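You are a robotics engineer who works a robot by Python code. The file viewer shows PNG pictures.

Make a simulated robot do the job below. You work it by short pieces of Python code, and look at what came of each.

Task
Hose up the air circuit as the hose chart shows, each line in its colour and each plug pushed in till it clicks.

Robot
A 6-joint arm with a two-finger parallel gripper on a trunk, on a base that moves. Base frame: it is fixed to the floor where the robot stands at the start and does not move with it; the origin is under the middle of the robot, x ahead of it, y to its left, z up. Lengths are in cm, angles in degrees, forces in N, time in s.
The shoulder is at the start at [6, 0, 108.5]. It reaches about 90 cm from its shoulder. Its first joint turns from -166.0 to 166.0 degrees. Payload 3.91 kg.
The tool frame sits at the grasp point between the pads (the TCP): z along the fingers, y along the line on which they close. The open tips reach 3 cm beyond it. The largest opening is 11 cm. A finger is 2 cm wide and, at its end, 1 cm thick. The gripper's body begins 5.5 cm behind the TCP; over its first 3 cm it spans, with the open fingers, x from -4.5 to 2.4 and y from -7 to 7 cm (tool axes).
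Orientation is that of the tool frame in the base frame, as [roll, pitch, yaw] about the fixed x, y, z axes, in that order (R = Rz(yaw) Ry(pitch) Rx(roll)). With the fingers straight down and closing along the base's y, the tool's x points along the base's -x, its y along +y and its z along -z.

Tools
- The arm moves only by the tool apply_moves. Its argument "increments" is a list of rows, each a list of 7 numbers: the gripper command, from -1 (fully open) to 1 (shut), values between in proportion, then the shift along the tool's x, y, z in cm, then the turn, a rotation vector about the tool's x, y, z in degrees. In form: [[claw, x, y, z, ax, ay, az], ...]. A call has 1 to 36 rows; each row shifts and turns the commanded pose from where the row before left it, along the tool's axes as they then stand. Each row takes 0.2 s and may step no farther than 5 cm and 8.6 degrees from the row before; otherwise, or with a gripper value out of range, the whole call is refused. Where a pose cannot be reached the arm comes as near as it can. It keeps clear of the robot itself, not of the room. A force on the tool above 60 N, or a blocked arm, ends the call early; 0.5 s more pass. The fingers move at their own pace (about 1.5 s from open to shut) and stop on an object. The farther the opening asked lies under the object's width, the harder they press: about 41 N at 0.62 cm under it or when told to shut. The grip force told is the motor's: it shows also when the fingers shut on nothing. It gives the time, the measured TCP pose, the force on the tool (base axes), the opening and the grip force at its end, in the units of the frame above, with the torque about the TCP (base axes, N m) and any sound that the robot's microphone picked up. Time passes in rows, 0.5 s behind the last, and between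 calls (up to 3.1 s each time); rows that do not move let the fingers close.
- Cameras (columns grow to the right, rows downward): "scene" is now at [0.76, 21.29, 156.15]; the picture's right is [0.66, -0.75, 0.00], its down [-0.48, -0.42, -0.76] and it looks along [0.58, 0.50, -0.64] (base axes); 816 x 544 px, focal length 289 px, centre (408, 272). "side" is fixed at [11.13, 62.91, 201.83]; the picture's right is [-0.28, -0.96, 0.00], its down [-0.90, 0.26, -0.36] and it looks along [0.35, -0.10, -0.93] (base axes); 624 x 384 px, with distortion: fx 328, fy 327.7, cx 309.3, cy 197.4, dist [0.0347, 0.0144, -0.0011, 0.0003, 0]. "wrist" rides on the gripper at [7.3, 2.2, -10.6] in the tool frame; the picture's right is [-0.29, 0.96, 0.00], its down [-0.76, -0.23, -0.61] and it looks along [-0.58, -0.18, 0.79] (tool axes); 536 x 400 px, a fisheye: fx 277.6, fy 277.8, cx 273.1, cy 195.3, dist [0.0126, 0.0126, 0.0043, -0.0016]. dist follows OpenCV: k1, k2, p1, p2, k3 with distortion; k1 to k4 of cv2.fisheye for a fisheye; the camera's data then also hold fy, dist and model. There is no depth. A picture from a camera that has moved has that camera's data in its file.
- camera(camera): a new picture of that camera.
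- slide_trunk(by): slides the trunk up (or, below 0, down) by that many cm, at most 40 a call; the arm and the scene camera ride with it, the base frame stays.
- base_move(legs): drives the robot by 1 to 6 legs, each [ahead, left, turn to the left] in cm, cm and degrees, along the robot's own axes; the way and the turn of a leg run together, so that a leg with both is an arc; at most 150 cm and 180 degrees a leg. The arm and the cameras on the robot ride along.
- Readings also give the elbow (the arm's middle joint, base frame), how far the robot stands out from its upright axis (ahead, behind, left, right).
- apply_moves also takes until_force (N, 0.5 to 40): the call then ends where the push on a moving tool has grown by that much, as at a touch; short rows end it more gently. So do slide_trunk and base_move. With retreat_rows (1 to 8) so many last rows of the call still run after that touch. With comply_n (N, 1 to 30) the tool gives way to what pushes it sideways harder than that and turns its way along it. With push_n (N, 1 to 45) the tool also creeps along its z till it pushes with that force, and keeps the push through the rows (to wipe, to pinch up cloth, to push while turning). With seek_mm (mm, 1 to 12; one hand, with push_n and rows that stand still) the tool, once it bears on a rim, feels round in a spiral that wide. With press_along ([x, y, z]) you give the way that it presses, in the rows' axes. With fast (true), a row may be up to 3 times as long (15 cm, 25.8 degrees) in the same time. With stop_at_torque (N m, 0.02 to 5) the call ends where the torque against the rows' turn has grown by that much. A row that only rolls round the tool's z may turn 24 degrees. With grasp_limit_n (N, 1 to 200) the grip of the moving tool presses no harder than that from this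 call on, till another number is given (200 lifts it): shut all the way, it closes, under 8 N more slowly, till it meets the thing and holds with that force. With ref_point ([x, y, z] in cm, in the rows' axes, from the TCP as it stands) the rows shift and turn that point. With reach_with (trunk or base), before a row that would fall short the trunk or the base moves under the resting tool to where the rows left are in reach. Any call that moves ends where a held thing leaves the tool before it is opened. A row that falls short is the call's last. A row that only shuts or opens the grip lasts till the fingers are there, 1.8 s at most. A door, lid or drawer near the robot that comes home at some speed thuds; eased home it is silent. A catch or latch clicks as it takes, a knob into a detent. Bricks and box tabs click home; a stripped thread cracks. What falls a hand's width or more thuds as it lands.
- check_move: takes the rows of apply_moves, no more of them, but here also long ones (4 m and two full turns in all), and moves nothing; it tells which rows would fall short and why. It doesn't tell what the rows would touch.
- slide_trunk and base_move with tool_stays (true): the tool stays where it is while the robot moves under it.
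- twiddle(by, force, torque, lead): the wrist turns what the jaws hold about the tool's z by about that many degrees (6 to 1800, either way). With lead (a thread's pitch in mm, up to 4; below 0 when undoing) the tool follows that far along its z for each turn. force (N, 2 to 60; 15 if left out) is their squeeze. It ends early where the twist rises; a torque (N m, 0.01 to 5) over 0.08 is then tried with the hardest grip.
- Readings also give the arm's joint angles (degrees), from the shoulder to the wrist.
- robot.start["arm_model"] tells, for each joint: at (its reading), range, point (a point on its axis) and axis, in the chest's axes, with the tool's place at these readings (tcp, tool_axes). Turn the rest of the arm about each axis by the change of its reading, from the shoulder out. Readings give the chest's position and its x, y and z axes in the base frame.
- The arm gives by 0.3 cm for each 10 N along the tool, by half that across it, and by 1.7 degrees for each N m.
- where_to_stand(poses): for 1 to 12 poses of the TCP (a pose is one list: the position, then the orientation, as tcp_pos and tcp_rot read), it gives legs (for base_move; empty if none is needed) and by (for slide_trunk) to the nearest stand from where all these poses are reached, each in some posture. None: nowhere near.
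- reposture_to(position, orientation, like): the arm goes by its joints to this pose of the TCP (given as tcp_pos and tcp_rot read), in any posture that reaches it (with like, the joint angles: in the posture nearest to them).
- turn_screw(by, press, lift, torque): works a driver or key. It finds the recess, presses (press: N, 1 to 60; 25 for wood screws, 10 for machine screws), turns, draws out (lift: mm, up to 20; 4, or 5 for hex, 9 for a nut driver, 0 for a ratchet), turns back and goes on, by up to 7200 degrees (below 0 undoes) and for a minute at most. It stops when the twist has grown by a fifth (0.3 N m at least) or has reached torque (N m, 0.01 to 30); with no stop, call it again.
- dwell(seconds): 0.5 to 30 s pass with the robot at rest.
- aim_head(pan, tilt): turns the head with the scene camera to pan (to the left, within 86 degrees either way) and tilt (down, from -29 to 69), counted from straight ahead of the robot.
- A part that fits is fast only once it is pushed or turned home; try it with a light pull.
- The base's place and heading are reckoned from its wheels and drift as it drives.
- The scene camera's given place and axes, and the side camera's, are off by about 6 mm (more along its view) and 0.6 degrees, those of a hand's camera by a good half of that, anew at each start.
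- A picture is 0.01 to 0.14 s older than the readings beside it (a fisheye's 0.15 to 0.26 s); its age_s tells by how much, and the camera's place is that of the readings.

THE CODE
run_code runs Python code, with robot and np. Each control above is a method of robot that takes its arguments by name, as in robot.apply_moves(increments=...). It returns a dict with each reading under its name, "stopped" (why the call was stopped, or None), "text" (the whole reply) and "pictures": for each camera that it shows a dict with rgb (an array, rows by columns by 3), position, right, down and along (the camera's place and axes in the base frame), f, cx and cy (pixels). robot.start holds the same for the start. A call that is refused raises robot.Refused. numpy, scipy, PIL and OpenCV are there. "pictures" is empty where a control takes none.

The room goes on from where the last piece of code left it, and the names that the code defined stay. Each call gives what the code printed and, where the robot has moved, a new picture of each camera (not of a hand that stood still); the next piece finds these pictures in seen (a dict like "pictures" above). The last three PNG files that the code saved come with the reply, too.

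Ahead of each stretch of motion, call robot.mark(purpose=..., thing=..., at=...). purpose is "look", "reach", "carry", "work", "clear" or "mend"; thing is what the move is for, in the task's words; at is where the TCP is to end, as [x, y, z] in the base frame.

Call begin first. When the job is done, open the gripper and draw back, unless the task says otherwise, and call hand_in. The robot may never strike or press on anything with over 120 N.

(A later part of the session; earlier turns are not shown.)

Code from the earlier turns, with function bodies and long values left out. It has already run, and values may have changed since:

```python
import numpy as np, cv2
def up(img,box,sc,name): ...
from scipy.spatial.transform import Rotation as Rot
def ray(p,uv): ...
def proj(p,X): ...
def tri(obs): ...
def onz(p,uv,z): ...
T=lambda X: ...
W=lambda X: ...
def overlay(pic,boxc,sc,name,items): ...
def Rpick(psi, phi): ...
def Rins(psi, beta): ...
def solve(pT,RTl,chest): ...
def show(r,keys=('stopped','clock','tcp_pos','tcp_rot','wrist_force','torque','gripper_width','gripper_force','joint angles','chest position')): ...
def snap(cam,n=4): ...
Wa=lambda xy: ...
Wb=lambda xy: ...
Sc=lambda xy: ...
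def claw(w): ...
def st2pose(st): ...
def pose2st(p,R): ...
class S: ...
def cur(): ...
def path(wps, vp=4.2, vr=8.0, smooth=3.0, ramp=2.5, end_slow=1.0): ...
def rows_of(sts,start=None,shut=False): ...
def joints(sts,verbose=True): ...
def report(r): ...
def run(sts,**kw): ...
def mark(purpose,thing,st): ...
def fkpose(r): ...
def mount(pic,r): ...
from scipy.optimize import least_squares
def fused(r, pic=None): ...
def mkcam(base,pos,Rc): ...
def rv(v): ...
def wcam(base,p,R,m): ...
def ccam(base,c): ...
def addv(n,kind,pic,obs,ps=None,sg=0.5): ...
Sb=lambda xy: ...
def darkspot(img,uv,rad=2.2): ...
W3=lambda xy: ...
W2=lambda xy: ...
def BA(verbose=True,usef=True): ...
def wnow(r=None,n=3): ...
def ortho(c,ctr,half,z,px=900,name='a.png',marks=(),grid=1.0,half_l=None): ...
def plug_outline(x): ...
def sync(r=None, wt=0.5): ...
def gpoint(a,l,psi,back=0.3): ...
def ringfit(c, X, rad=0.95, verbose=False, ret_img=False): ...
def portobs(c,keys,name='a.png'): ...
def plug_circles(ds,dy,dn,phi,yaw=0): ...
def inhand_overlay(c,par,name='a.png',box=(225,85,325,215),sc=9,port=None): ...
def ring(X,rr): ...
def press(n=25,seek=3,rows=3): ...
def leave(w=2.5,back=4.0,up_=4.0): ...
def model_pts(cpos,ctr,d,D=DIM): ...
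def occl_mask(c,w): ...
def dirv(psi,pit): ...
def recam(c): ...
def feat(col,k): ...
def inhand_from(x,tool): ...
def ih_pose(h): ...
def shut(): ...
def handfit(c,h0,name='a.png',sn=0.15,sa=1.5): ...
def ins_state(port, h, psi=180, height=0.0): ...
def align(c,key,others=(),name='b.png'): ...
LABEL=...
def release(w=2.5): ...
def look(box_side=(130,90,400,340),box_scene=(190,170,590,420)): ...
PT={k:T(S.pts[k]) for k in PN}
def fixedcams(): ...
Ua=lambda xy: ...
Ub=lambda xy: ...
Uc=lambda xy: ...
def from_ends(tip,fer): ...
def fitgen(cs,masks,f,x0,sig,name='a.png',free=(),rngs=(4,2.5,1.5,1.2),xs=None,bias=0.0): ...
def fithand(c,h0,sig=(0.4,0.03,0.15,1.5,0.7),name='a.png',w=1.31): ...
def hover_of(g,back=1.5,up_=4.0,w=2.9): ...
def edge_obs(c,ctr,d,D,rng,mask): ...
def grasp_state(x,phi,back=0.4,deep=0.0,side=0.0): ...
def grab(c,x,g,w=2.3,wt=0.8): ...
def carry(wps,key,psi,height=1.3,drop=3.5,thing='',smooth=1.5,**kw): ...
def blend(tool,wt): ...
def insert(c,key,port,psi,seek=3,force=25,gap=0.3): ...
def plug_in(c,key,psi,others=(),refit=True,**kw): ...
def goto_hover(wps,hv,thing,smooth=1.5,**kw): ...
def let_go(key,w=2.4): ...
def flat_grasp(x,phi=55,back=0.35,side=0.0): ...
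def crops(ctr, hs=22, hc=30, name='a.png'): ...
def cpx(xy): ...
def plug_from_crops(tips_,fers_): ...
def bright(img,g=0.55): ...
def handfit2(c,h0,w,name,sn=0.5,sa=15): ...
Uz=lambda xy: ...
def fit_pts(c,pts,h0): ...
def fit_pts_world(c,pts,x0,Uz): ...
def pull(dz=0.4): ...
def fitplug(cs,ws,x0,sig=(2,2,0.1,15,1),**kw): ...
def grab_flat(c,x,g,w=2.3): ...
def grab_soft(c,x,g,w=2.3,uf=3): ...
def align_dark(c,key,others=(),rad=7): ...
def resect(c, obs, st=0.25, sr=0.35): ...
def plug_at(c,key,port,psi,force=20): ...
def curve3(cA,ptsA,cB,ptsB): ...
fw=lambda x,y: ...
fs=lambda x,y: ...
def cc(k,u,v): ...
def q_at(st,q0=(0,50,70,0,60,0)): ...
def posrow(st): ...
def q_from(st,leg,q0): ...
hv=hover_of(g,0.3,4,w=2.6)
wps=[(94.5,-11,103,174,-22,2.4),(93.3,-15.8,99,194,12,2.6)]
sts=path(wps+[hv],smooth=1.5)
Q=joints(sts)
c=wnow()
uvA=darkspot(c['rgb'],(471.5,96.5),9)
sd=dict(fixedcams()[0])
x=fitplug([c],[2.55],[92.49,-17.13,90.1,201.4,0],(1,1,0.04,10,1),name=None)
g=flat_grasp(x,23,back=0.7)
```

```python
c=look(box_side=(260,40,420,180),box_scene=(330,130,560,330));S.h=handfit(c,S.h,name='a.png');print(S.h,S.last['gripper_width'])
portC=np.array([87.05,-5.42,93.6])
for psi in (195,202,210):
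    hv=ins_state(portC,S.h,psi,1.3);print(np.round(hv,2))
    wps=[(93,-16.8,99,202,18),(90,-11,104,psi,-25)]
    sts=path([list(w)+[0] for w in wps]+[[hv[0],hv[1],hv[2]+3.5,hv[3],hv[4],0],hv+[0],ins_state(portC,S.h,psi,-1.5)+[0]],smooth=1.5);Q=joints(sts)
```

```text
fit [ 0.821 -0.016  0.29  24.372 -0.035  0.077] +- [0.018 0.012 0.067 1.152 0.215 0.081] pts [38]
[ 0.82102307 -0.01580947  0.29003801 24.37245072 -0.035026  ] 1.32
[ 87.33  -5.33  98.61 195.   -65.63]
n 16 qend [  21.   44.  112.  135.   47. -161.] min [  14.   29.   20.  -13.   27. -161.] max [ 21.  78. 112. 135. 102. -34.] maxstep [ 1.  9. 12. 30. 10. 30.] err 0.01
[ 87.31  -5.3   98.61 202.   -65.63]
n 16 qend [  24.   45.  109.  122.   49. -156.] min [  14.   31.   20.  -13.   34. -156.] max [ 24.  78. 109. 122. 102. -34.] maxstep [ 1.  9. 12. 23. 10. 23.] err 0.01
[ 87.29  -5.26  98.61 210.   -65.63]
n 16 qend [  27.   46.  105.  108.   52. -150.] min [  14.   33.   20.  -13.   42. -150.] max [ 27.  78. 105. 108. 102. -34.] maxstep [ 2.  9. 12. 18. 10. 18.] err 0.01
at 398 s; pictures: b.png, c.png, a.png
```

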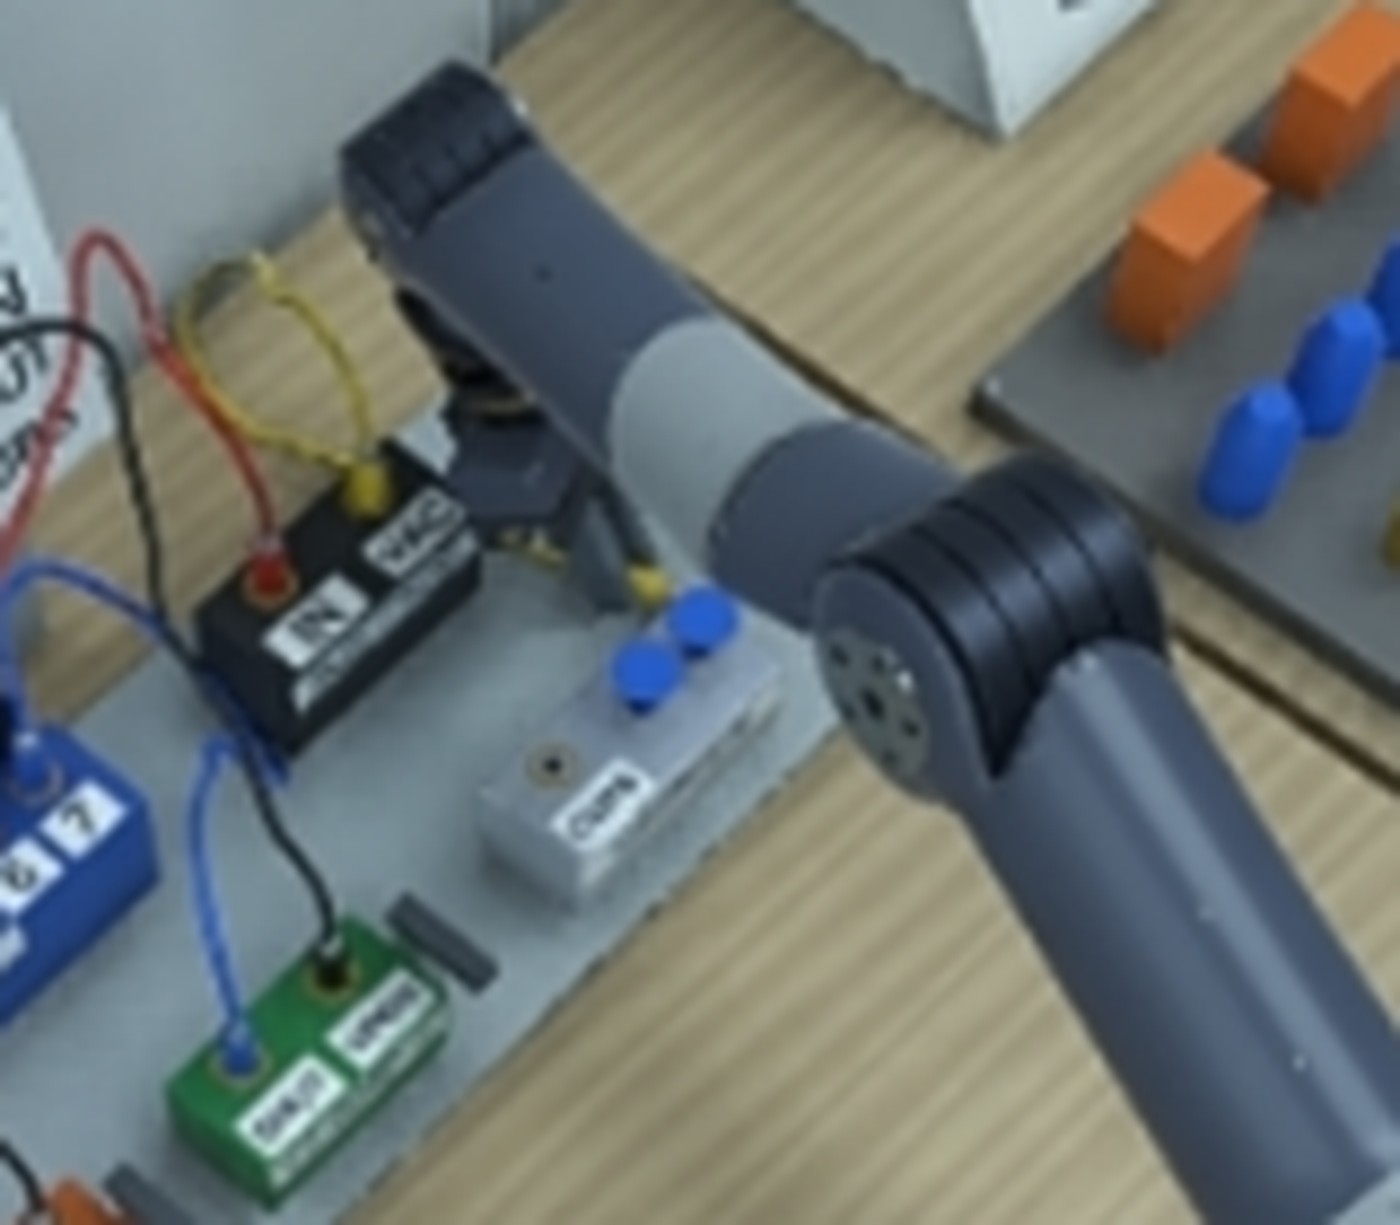

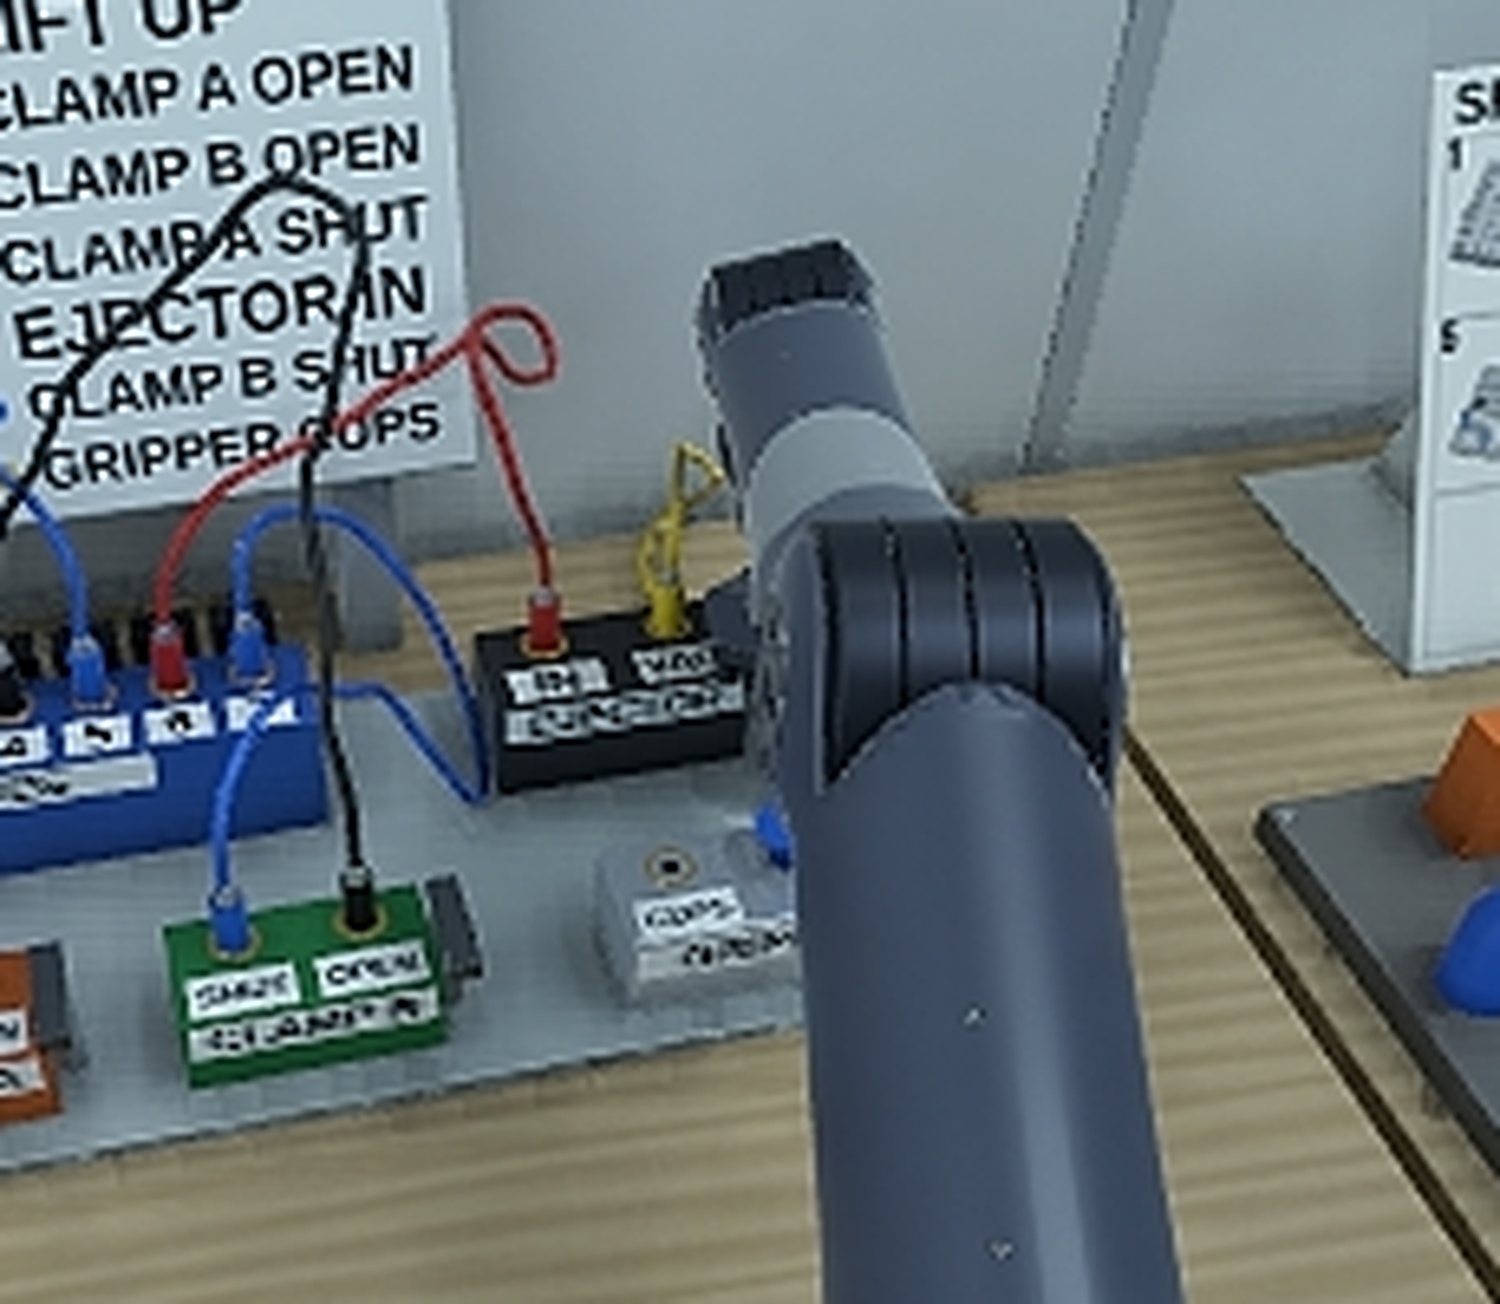

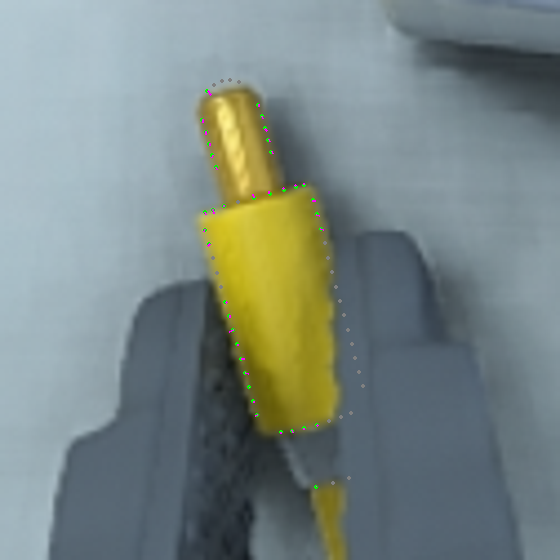

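```python
S.h=handfit(c,[0.82,0,0.17,23.3,0],name=None,sn=0.04,sa=0.4);print(S.h)
S.PT0=dict(PT);PT['CUPS']=np.array([87.05,-5.42,93.55])
r=carry([(93.2,-16.9,99,202,18),(90,-11,104.5,205,-25)],'CUPS',205,height=2.4,drop=2.5,thing='yellow plug of line 9',vr=6.5)
c=look(box_side=(260,40,420,180),box_scene=(330,130,560,330))
```

```text
fit [ 0.816 -0.027  0.183 23.359 -0.006  0.109] +- [0.015 0.009 0.036 0.392 0.198 0.082] pts [37]
[ 0.81643173 -0.02697015  0.18337153 23.35940433 -0.00601965]
n 18 qend [  26.   40.  108.  113.   49. -148.] min [  14.   31.   20.  -13.   37. -148.] max [ 26.  78. 108. 113. 102. -34.] maxstep [ 1.  7. 10. 16.  8. 16.] err 0.01
t 402.2 stop None | meas [ 87.24  -5.22  99.33 204.71 -66.9 ] d [ 0.04  0.09 -0.33 -0.29 -0.26] | F [-0.   0.4  0.6] Tq [-0.02 -0.01 -0.05] w 1.32 40.8 | q [26.0, 40.3, 0.0, 108.5, 114.2, 49.9, -149.0] chest z 108.37
   + joints allow a turn about the tool's z of [320.0, -20.0]
at 402 s; pictures: scene, wrist, side, a.png, b.png, c.png
```

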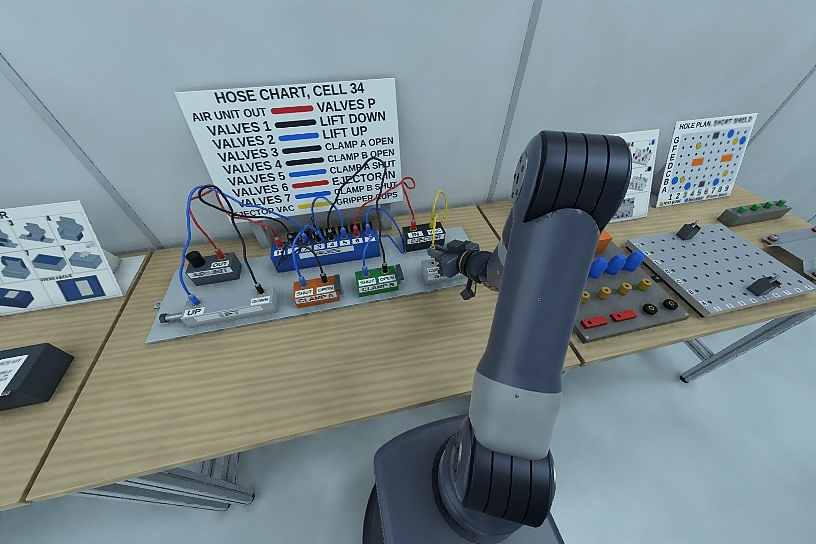

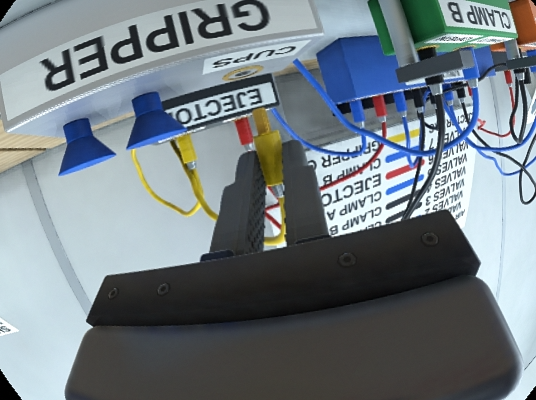

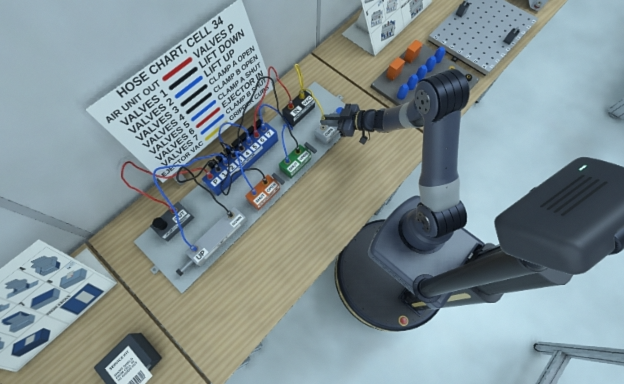

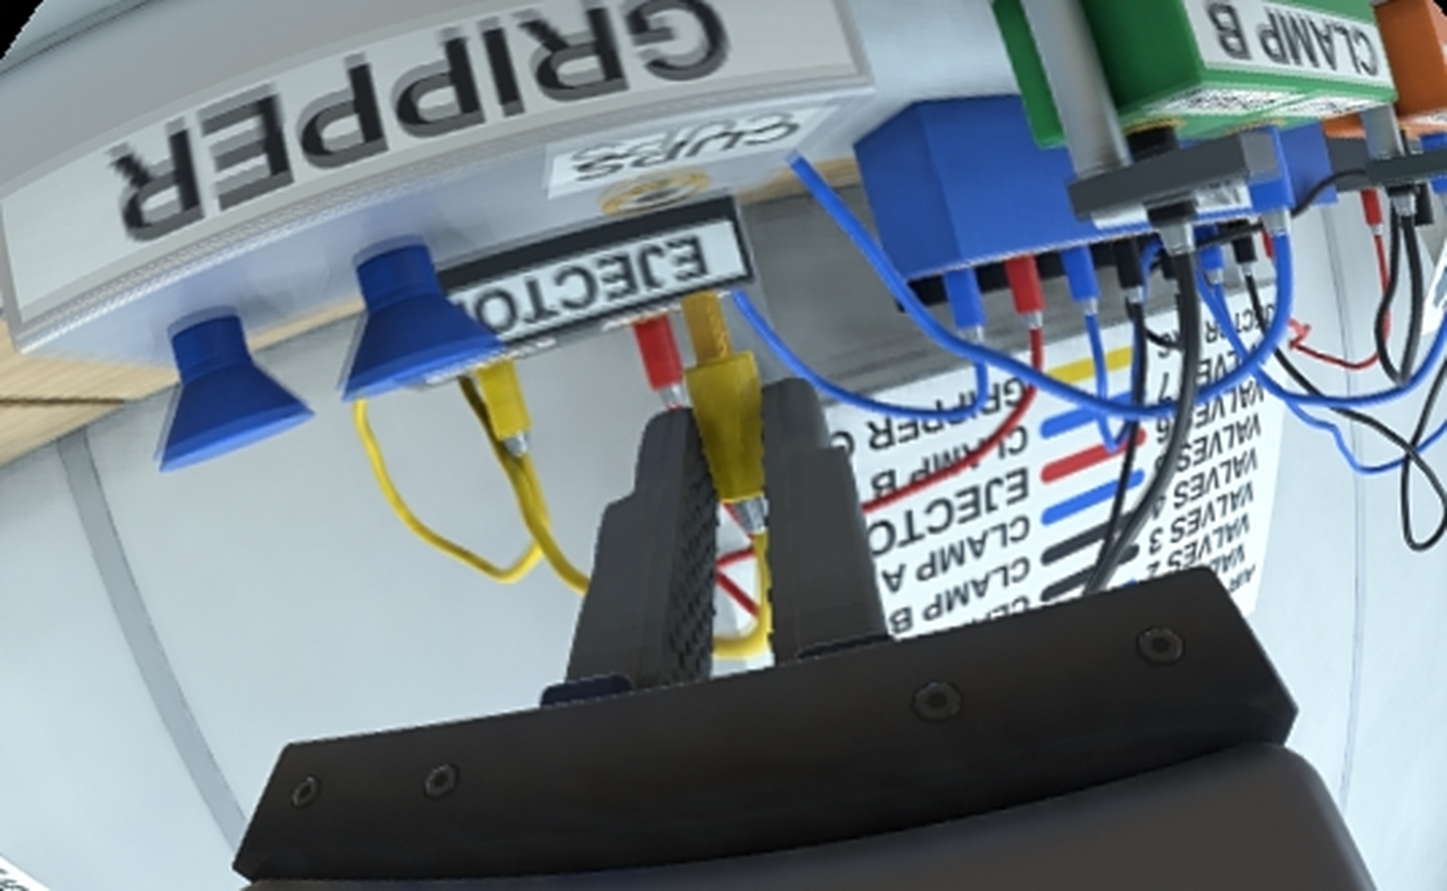

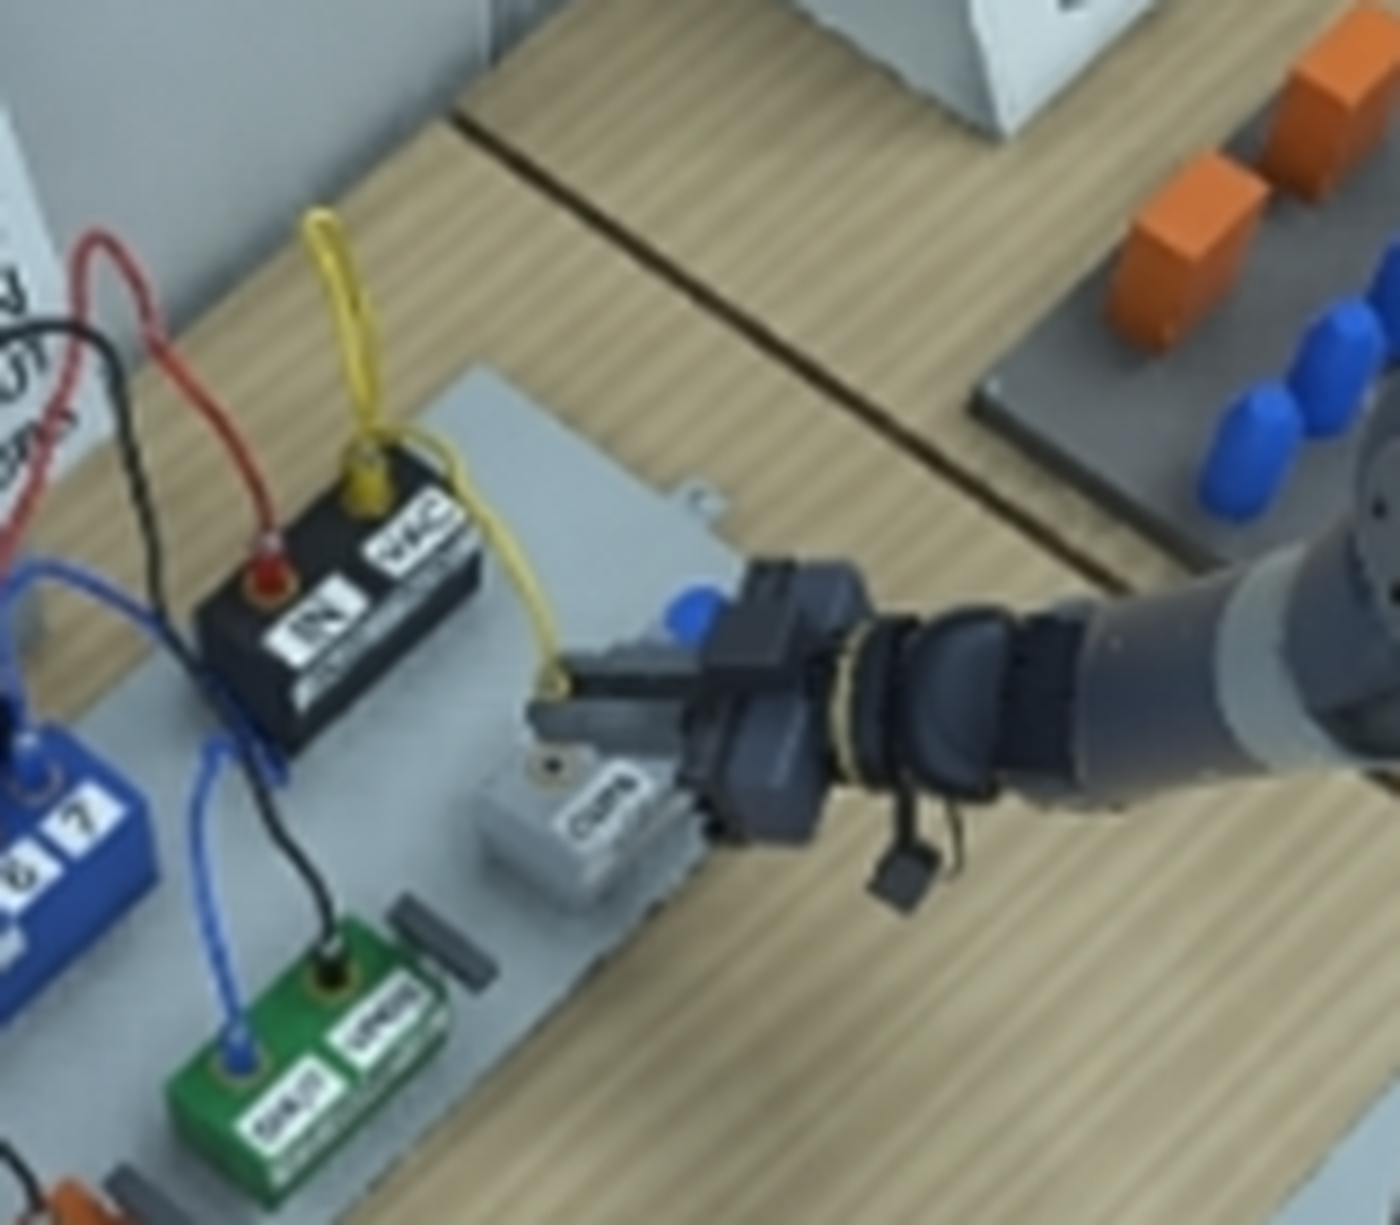

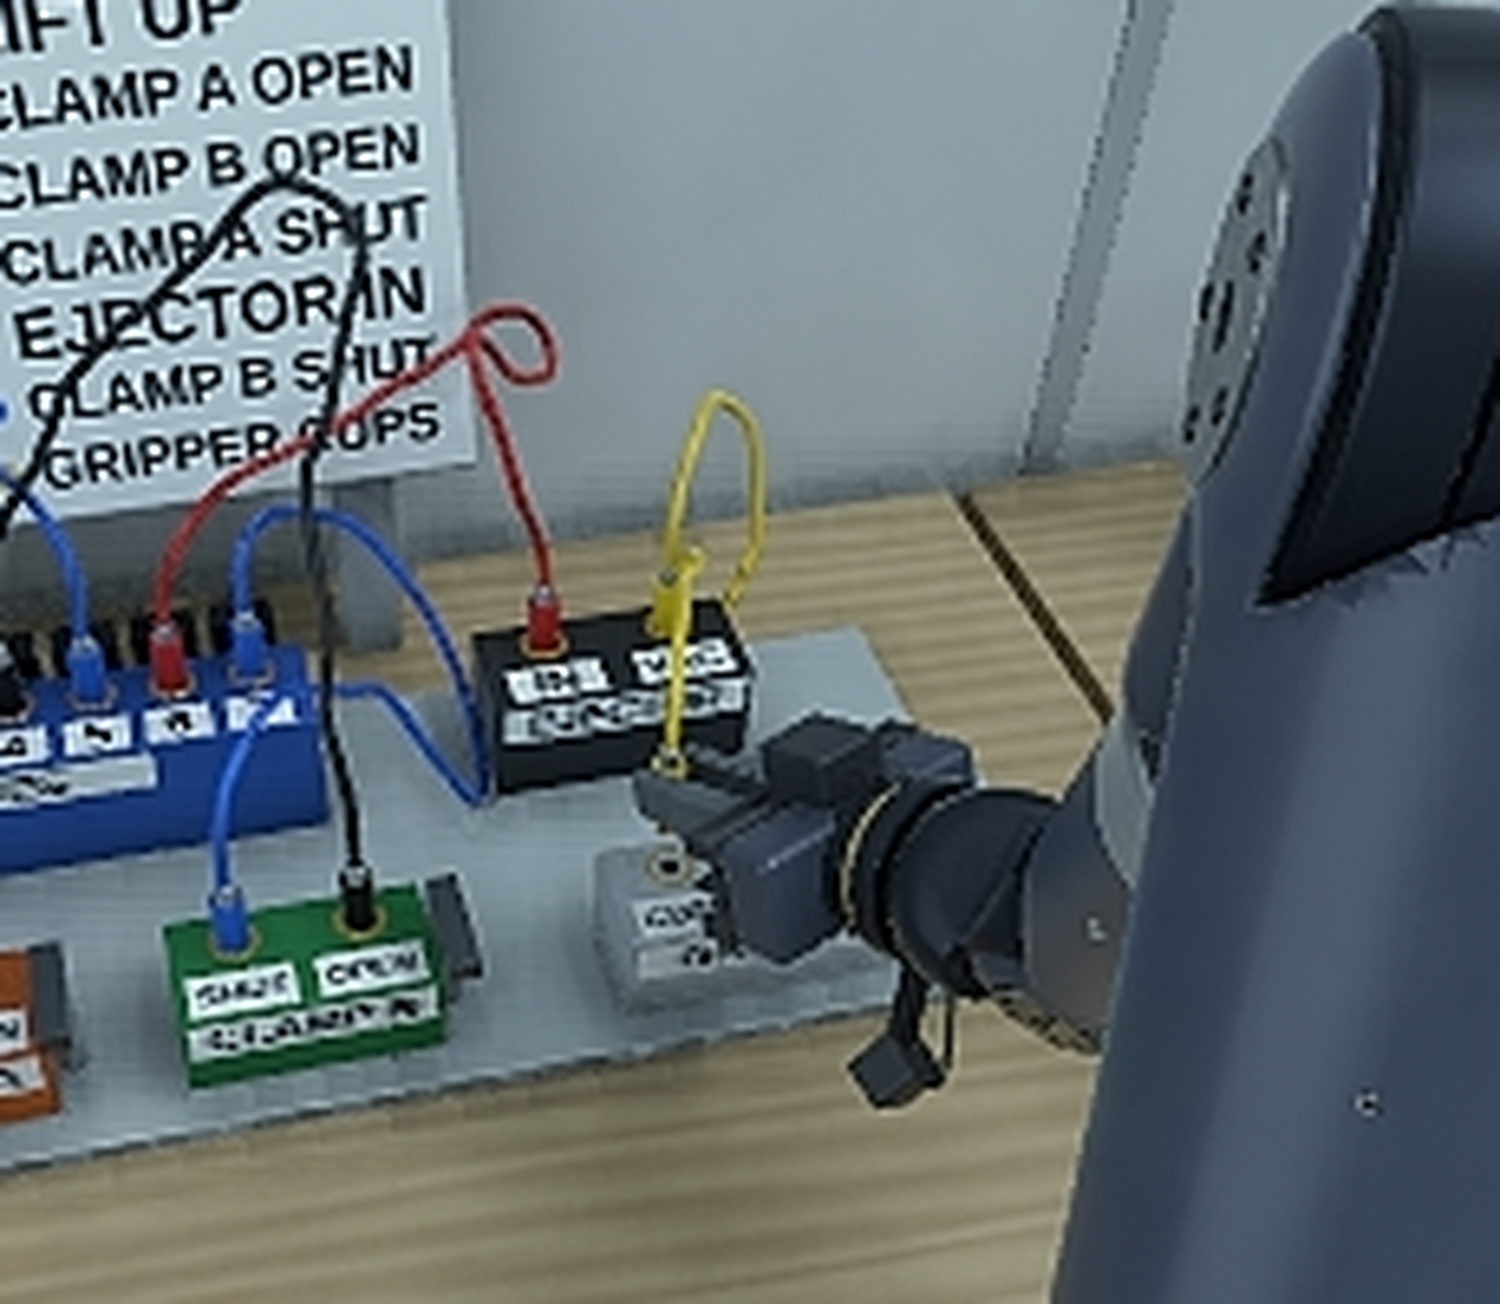

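```python
c=wnow();S.cB=c
S.h=handfit(c,S.h,name=None,sn=0.03,sa=0.4)
up(c['rgb'],(190,20,340,130),9,'a.png')
up(c['rgb'],(0,70,200,190),7,'b.png')
up(S.cA['rgb'],(275,0,525,145),5.6,'c.png')
print(proj(c,W([87.16,-5.5,93.64])[None]))
```

```text
fit [ 0.784 -0.032  0.175 23.419 -0.044 -0.008] +- [0.011 0.009 0.028 0.385 0.207 0.08 ] pts [39]
[[241.29161795  70.36345193]]
at 402 s; pictures: a.png, b.png, c.png
```

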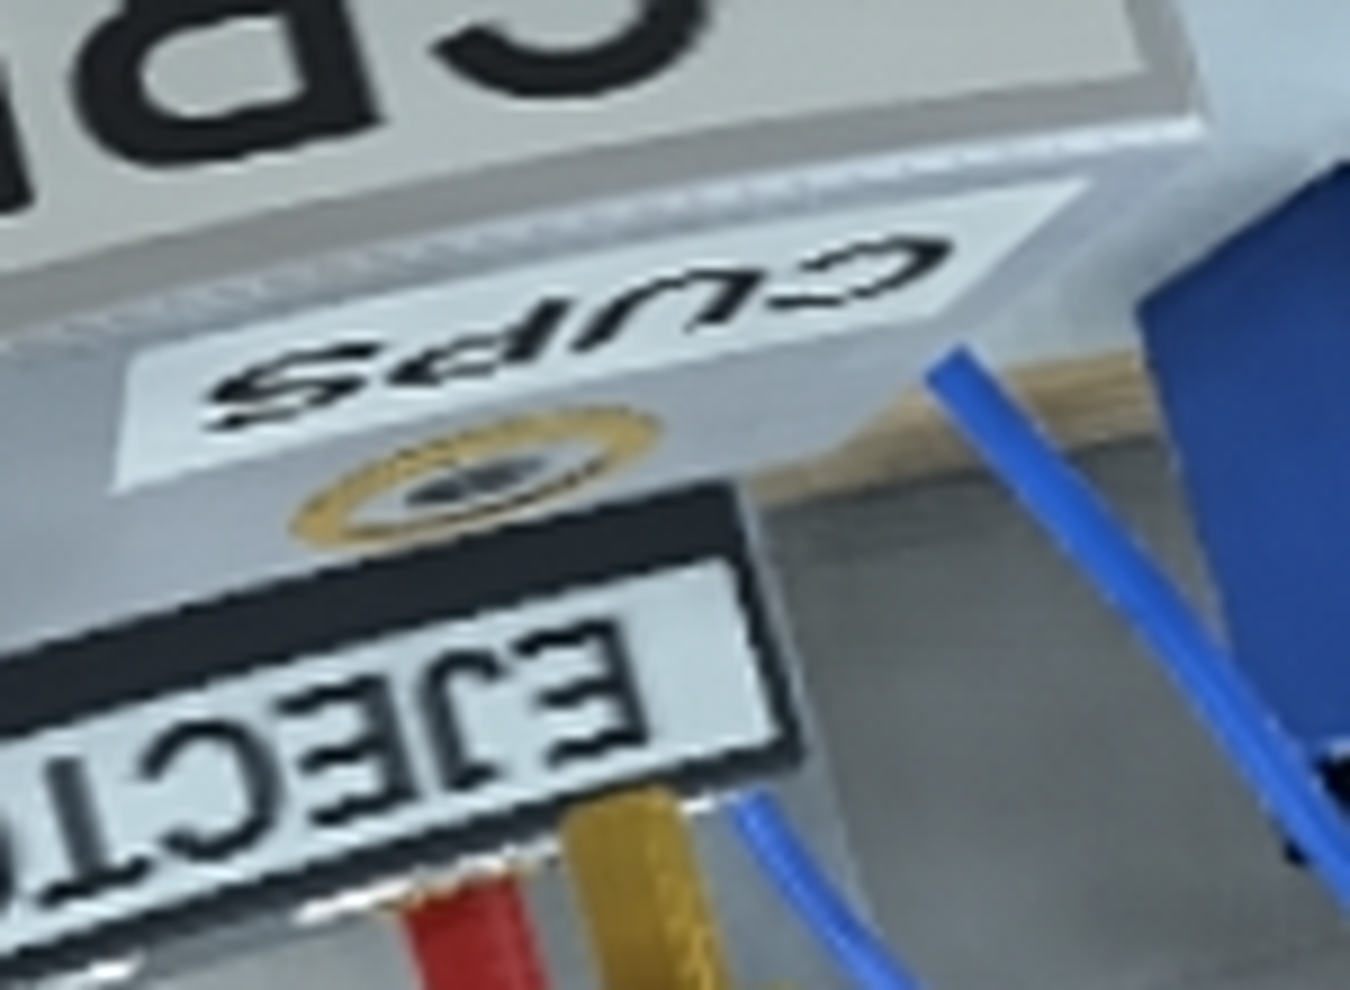

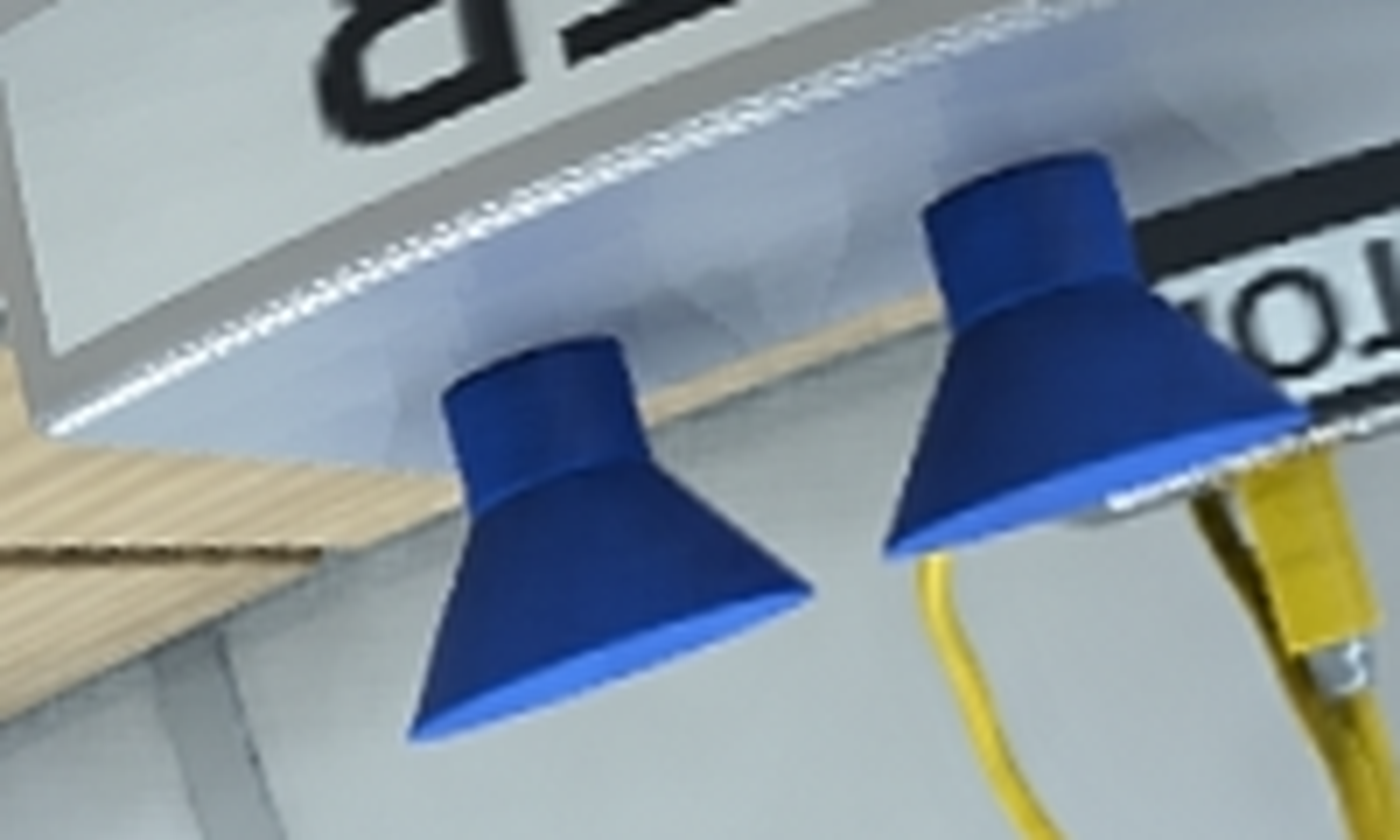

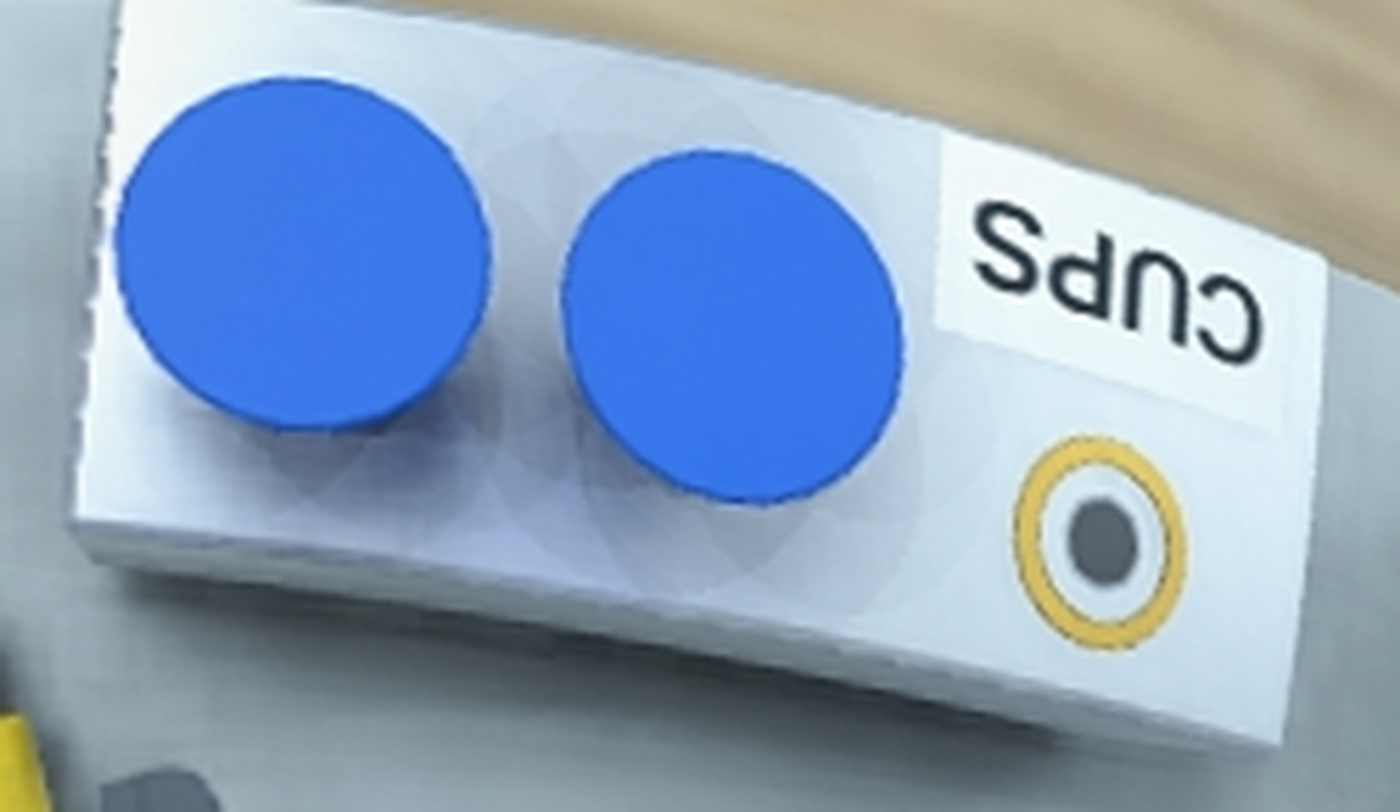

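```python
A_=lambda u,v:np.array([275+u/5.6-.5,v/5.6-.5]);B1=lambda u,v:np.array([190+u/9-.5,20+v/9-.5]);B2=lambda u,v:np.array([u/7-.5,70+v/7-.5])
fe=[(A_(1103,540),B1(474,483),0,0.3),(A_(937,327),B1(108,495),0,0.5),(A_(942,128),B1(133,355),0,0.6),(A_(1278,433),B1(905,325),0,1.2),(A_(733,327),B2(1096,484),1,0.6),(A_(304,250),B2(611,666),1,0.6)]
p0_=c['tool'][0]
def fB(d,X):return (X-p0_)@Rot.from_rotvec(np.radians(d[3:6])).as_matrix().T+p0_+d[:3]
def ptsA(d):return np.array([onz(S.cA,f_[0],d[6]+f_[2]*d[7]) for f_ in fe])
def res_(d):
    X=ptsA(d);e=(proj(c,fB(d,X))-np.array([f_[1] for f_ in fe]))/np.array([f_[3] for f_ in fe])[:,None]
    return np.r_[d[:3]/0.25,d[3:6]/0.35,(d[6]-93.55)/0.15,(d[7]-2)/1,e.ravel()]
sol=least_squares(res_,np.r_[np.zeros(6),93.55,2],loss='soft_l1',f_scale=2);d=sol.x;C_=np.linalg.inv(sol.jac.T@sol.jac)
print(d.round(2),res_(d).round(1))
pf=lambda d:T(fB(d,ptsA(d))[0]);port=pf(d);J=np.array([(pf(d+1e-3*e)-port)/1e-3 for e in np.eye(8)]).T;print(port,np.sqrt(np.diag(J@C_@J.T)))
# cross-check with the ring's apparent width
e1,e2=B1(292,528),B1(662,425)
def ang(cam,a,b):
    return np.arccos(ray(cam,a)[1]@ray(cam,b)[1]/np.linalg.norm(ray(cam,a)[1])/np.linalg.norm(ray(cam,b)[1]))
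ra=np.mean([np.linalg.norm(onz(S.cA,A_(*a),d[6]+.05)-onz(S.cA,A_(*b),d[6]+.05))/2 for a,b in [((1013,530),(1187,553)),((1092,433),(1108,652))]])
print('ring r',ra,'dist by ring',ra/np.sin(ang(c,e1,e2)/2),'dist by fit',np.linalg.norm(W(port)-c['position']))
print(np.round(ins_state(port,S.h,205,0.3),2),pose2st(*c['tool']).round(2))
```

```text
[-0.04 -0.05  0.24 -0.13 -0.14 -0.25 93.59  2.13] [-0.2 -0.2  1.  -0.4 -0.4 -0.7  0.3  0.1 -0.4  0.1  1.9 -0.2 -1.1  0.4  1.6 -0.5 -0.9  0.3  0.5 -0.5]
[87.05990531 -5.52939512 93.82981714] [0.12077515 0.03189766 0.03083681]
ring r 1.159361742620257 dist by ring 15.682318642495952 dist by fit 15.430129367753734
[ 87.2   -5.42  97.8  205.   -66.58] [ 87.23  -5.12  99.49 204.77 -66.98]
at 402 s; pictures: none, as the robot has not moved
```

```python
port=port+0.08*np.array([np.cos(np.radians(25)),np.sin(np.radians(25)),0])
ok=plug_at(c,'CUPS',port,205);print(ok)
```

```text
corr [ 0.05 -0.22 -1.73  0.18  0.32]
t 403.3 stop None | meas [ 87.09  -5.47  97.8  204.89 -66.6 ] d [-0.19 -0.08  0.   -0.11 -0.02] | F [ 0.  -0.5 -0.8] Tq [-0.02  0.03 -0.04] w 1.32 40.8 | q [26.4, 42.7, 0.0, 108.2, 115.1, 50.5, -151.7] chest z 108.36
   + joints allow a turn about the tool's z of [320.0, -20.0]
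t 408.6 stop stopped in row 3: it sank and bears again, or is held from two sides; the commanded pose is now the measured one | meas [ 86.86  -5.52  95.72 206.23 -74.6 ] d [-0.41 -0.13 -2.08  1.23 -8.02] | F [-1.  -0.1  1.6] Tq [ 0.07 -0.02  0.04] w 1.32 41.4 | q [28.4, 51.1, 0.0, 107.7, 120.1, 62.8, -161.1] chest z 108.46
   + mean force [-1.06, -0.93, 7.67]
   + joints allow a turn about the tool's z of [330.0, -10.0]
   + the tool went since the first touch [-0.06, -0.21, -1.52]
   + heard snap
   + stopped in row 3 it sank and bears again, or is held from two sides; the commanded pose is now the measured one
depth 1.78 lateral [-0.41 -0.13] heard snap
t 409.0 stop None | meas [ 86.88  -5.52  95.73 206.12 -74.4 ] d [ 0.02 -0.   -0.31 -0.11  0.2 ] | F [-1.7  0.1 -4.8] Tq [0.   0.12 0.04] w 1.32 41.4 | q [28.4, 50.9, 0.0, 107.7, 119.9, 62.5, -160.8] chest z 108.47
   + joints allow a turn about the tool's z of [330.0, -10.0]
PULL rose 0.01 Fz -4.8
True
at 409 s; pictures: scene, wrist, side, e.png
```

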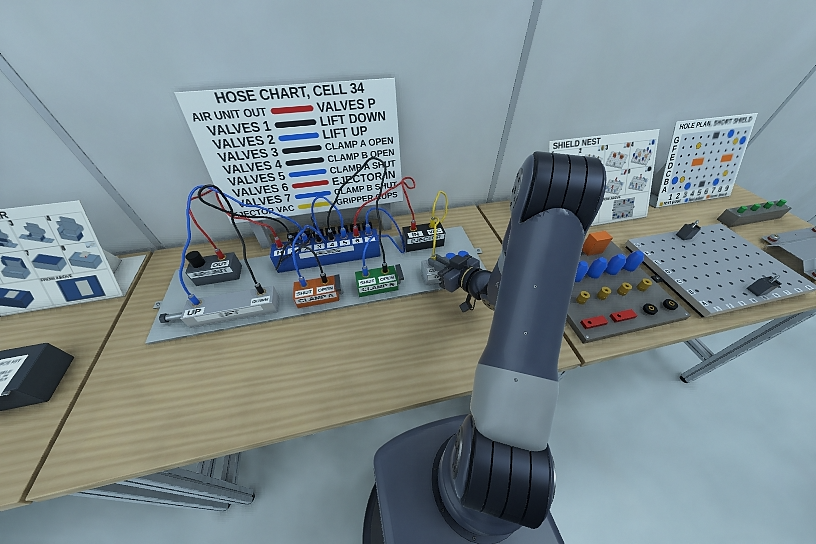

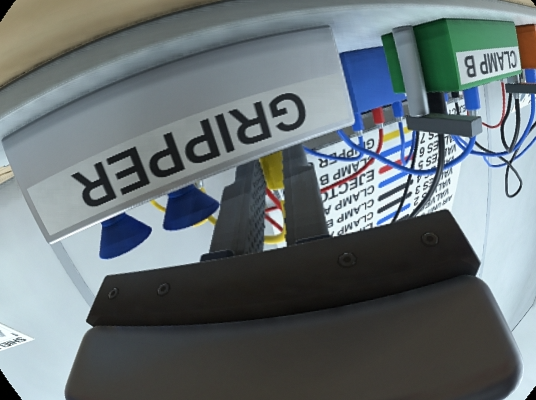

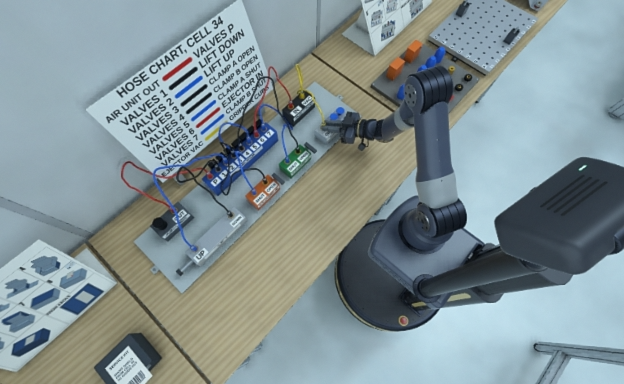

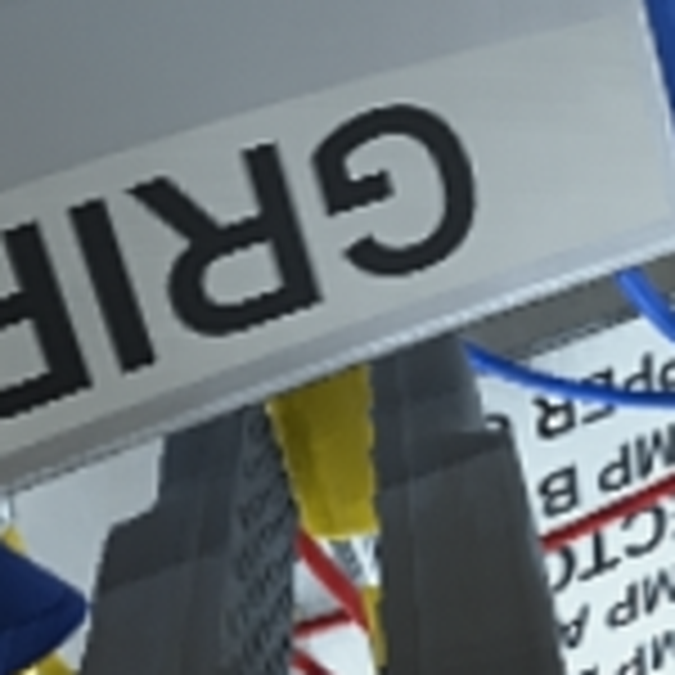

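```python
let_go('CUPS',2.3)
lv=leave(2.4,4.5,3)
end=[71,-12.5,109,206,-52,10.9]
sts=path([lv,end],smooth=1.5);Q=joints(sts)
mark('clear','plug in '+LABEL['CUPS'],end)
r=run(np.vstack([sts,sts[-1:],sts[-1:]]))
```

```text
t 411.1 stop None | meas [ 86.81  -5.57  95.62 206.13 -74.3 ] d [-0.05 -0.05 -0.41 -0.1   0.3 ] | F [-0.1  0.4  0.5] Tq [0.01 0.   0.  ] w 2.32 0.0 | q [28.4, 50.9, 0.0, 107.6, 119.9, 62.4, -160.8] chest z 108.48
   + mean force [0.22, -0.2, -0.26]
   + joints allow a turn about the tool's z of [330.0, -10.0]
n 8 qend [  49.   10.  116.   64.   57. -112.] min [  28.   10.  108.   64.   54. -161.] max [  49.   51.  118.  120.   63. -112.] maxstep [ 4.  8.  3. 13.  4. 12.] err 0.01
t 414.0 stop None | meas [ 70.97 -12.56 109.18 205.63 -52.3 ] d [-0.03 -0.06  0.18 -0.37 -0.3 ] | F [-0.1 -0.6  0.5] Tq [-0.02  0.03  0.01] w 10.85 0.1 | q [49.2, 10.2, 0.0, 115.6, 64.3, 57.3, -112.3] chest z 108.48
   + mean force [-0.15, -0.01, 0.25]
   + joints allow a turn about the tool's z of [280.0, -60.0]
at 414 s; pictures: scene, wrist, side
```

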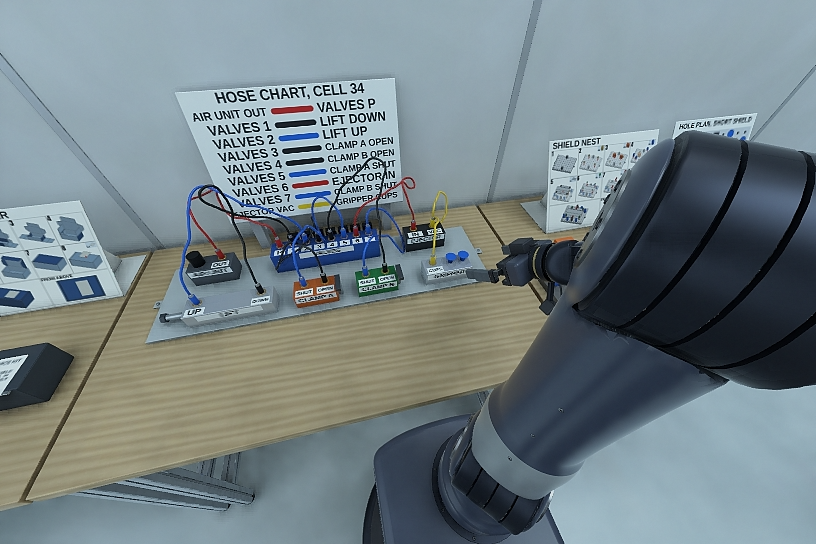

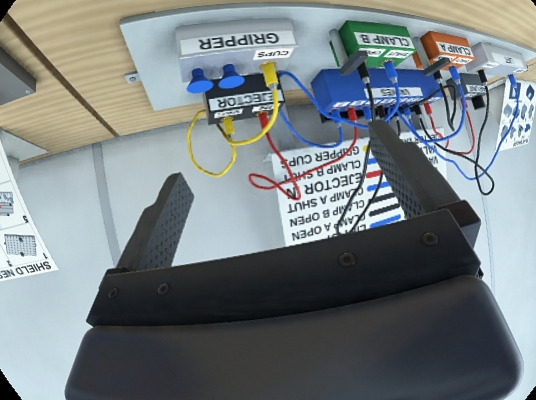

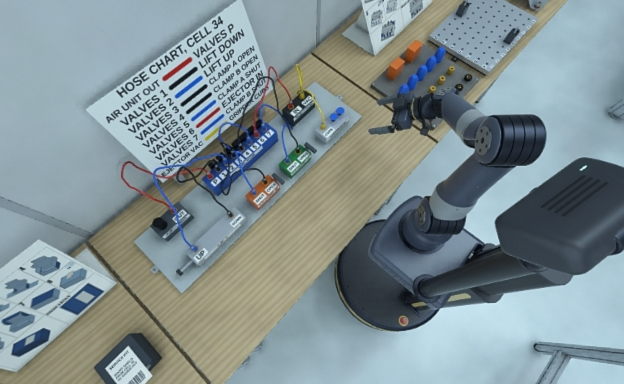

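```python
sc_=snap('scene');sd_=snap('side');c=wnow()
up(sc_['rgb'],(165,70,475,335),5,'a.png');up(sd_['rgb'],(110,50,370,290),6,'b.png');up(c['rgb'],(130,0,536,230),3.8,'c.png')
```

```text
at 414 s; pictures: a.png, b.png, c.png
```

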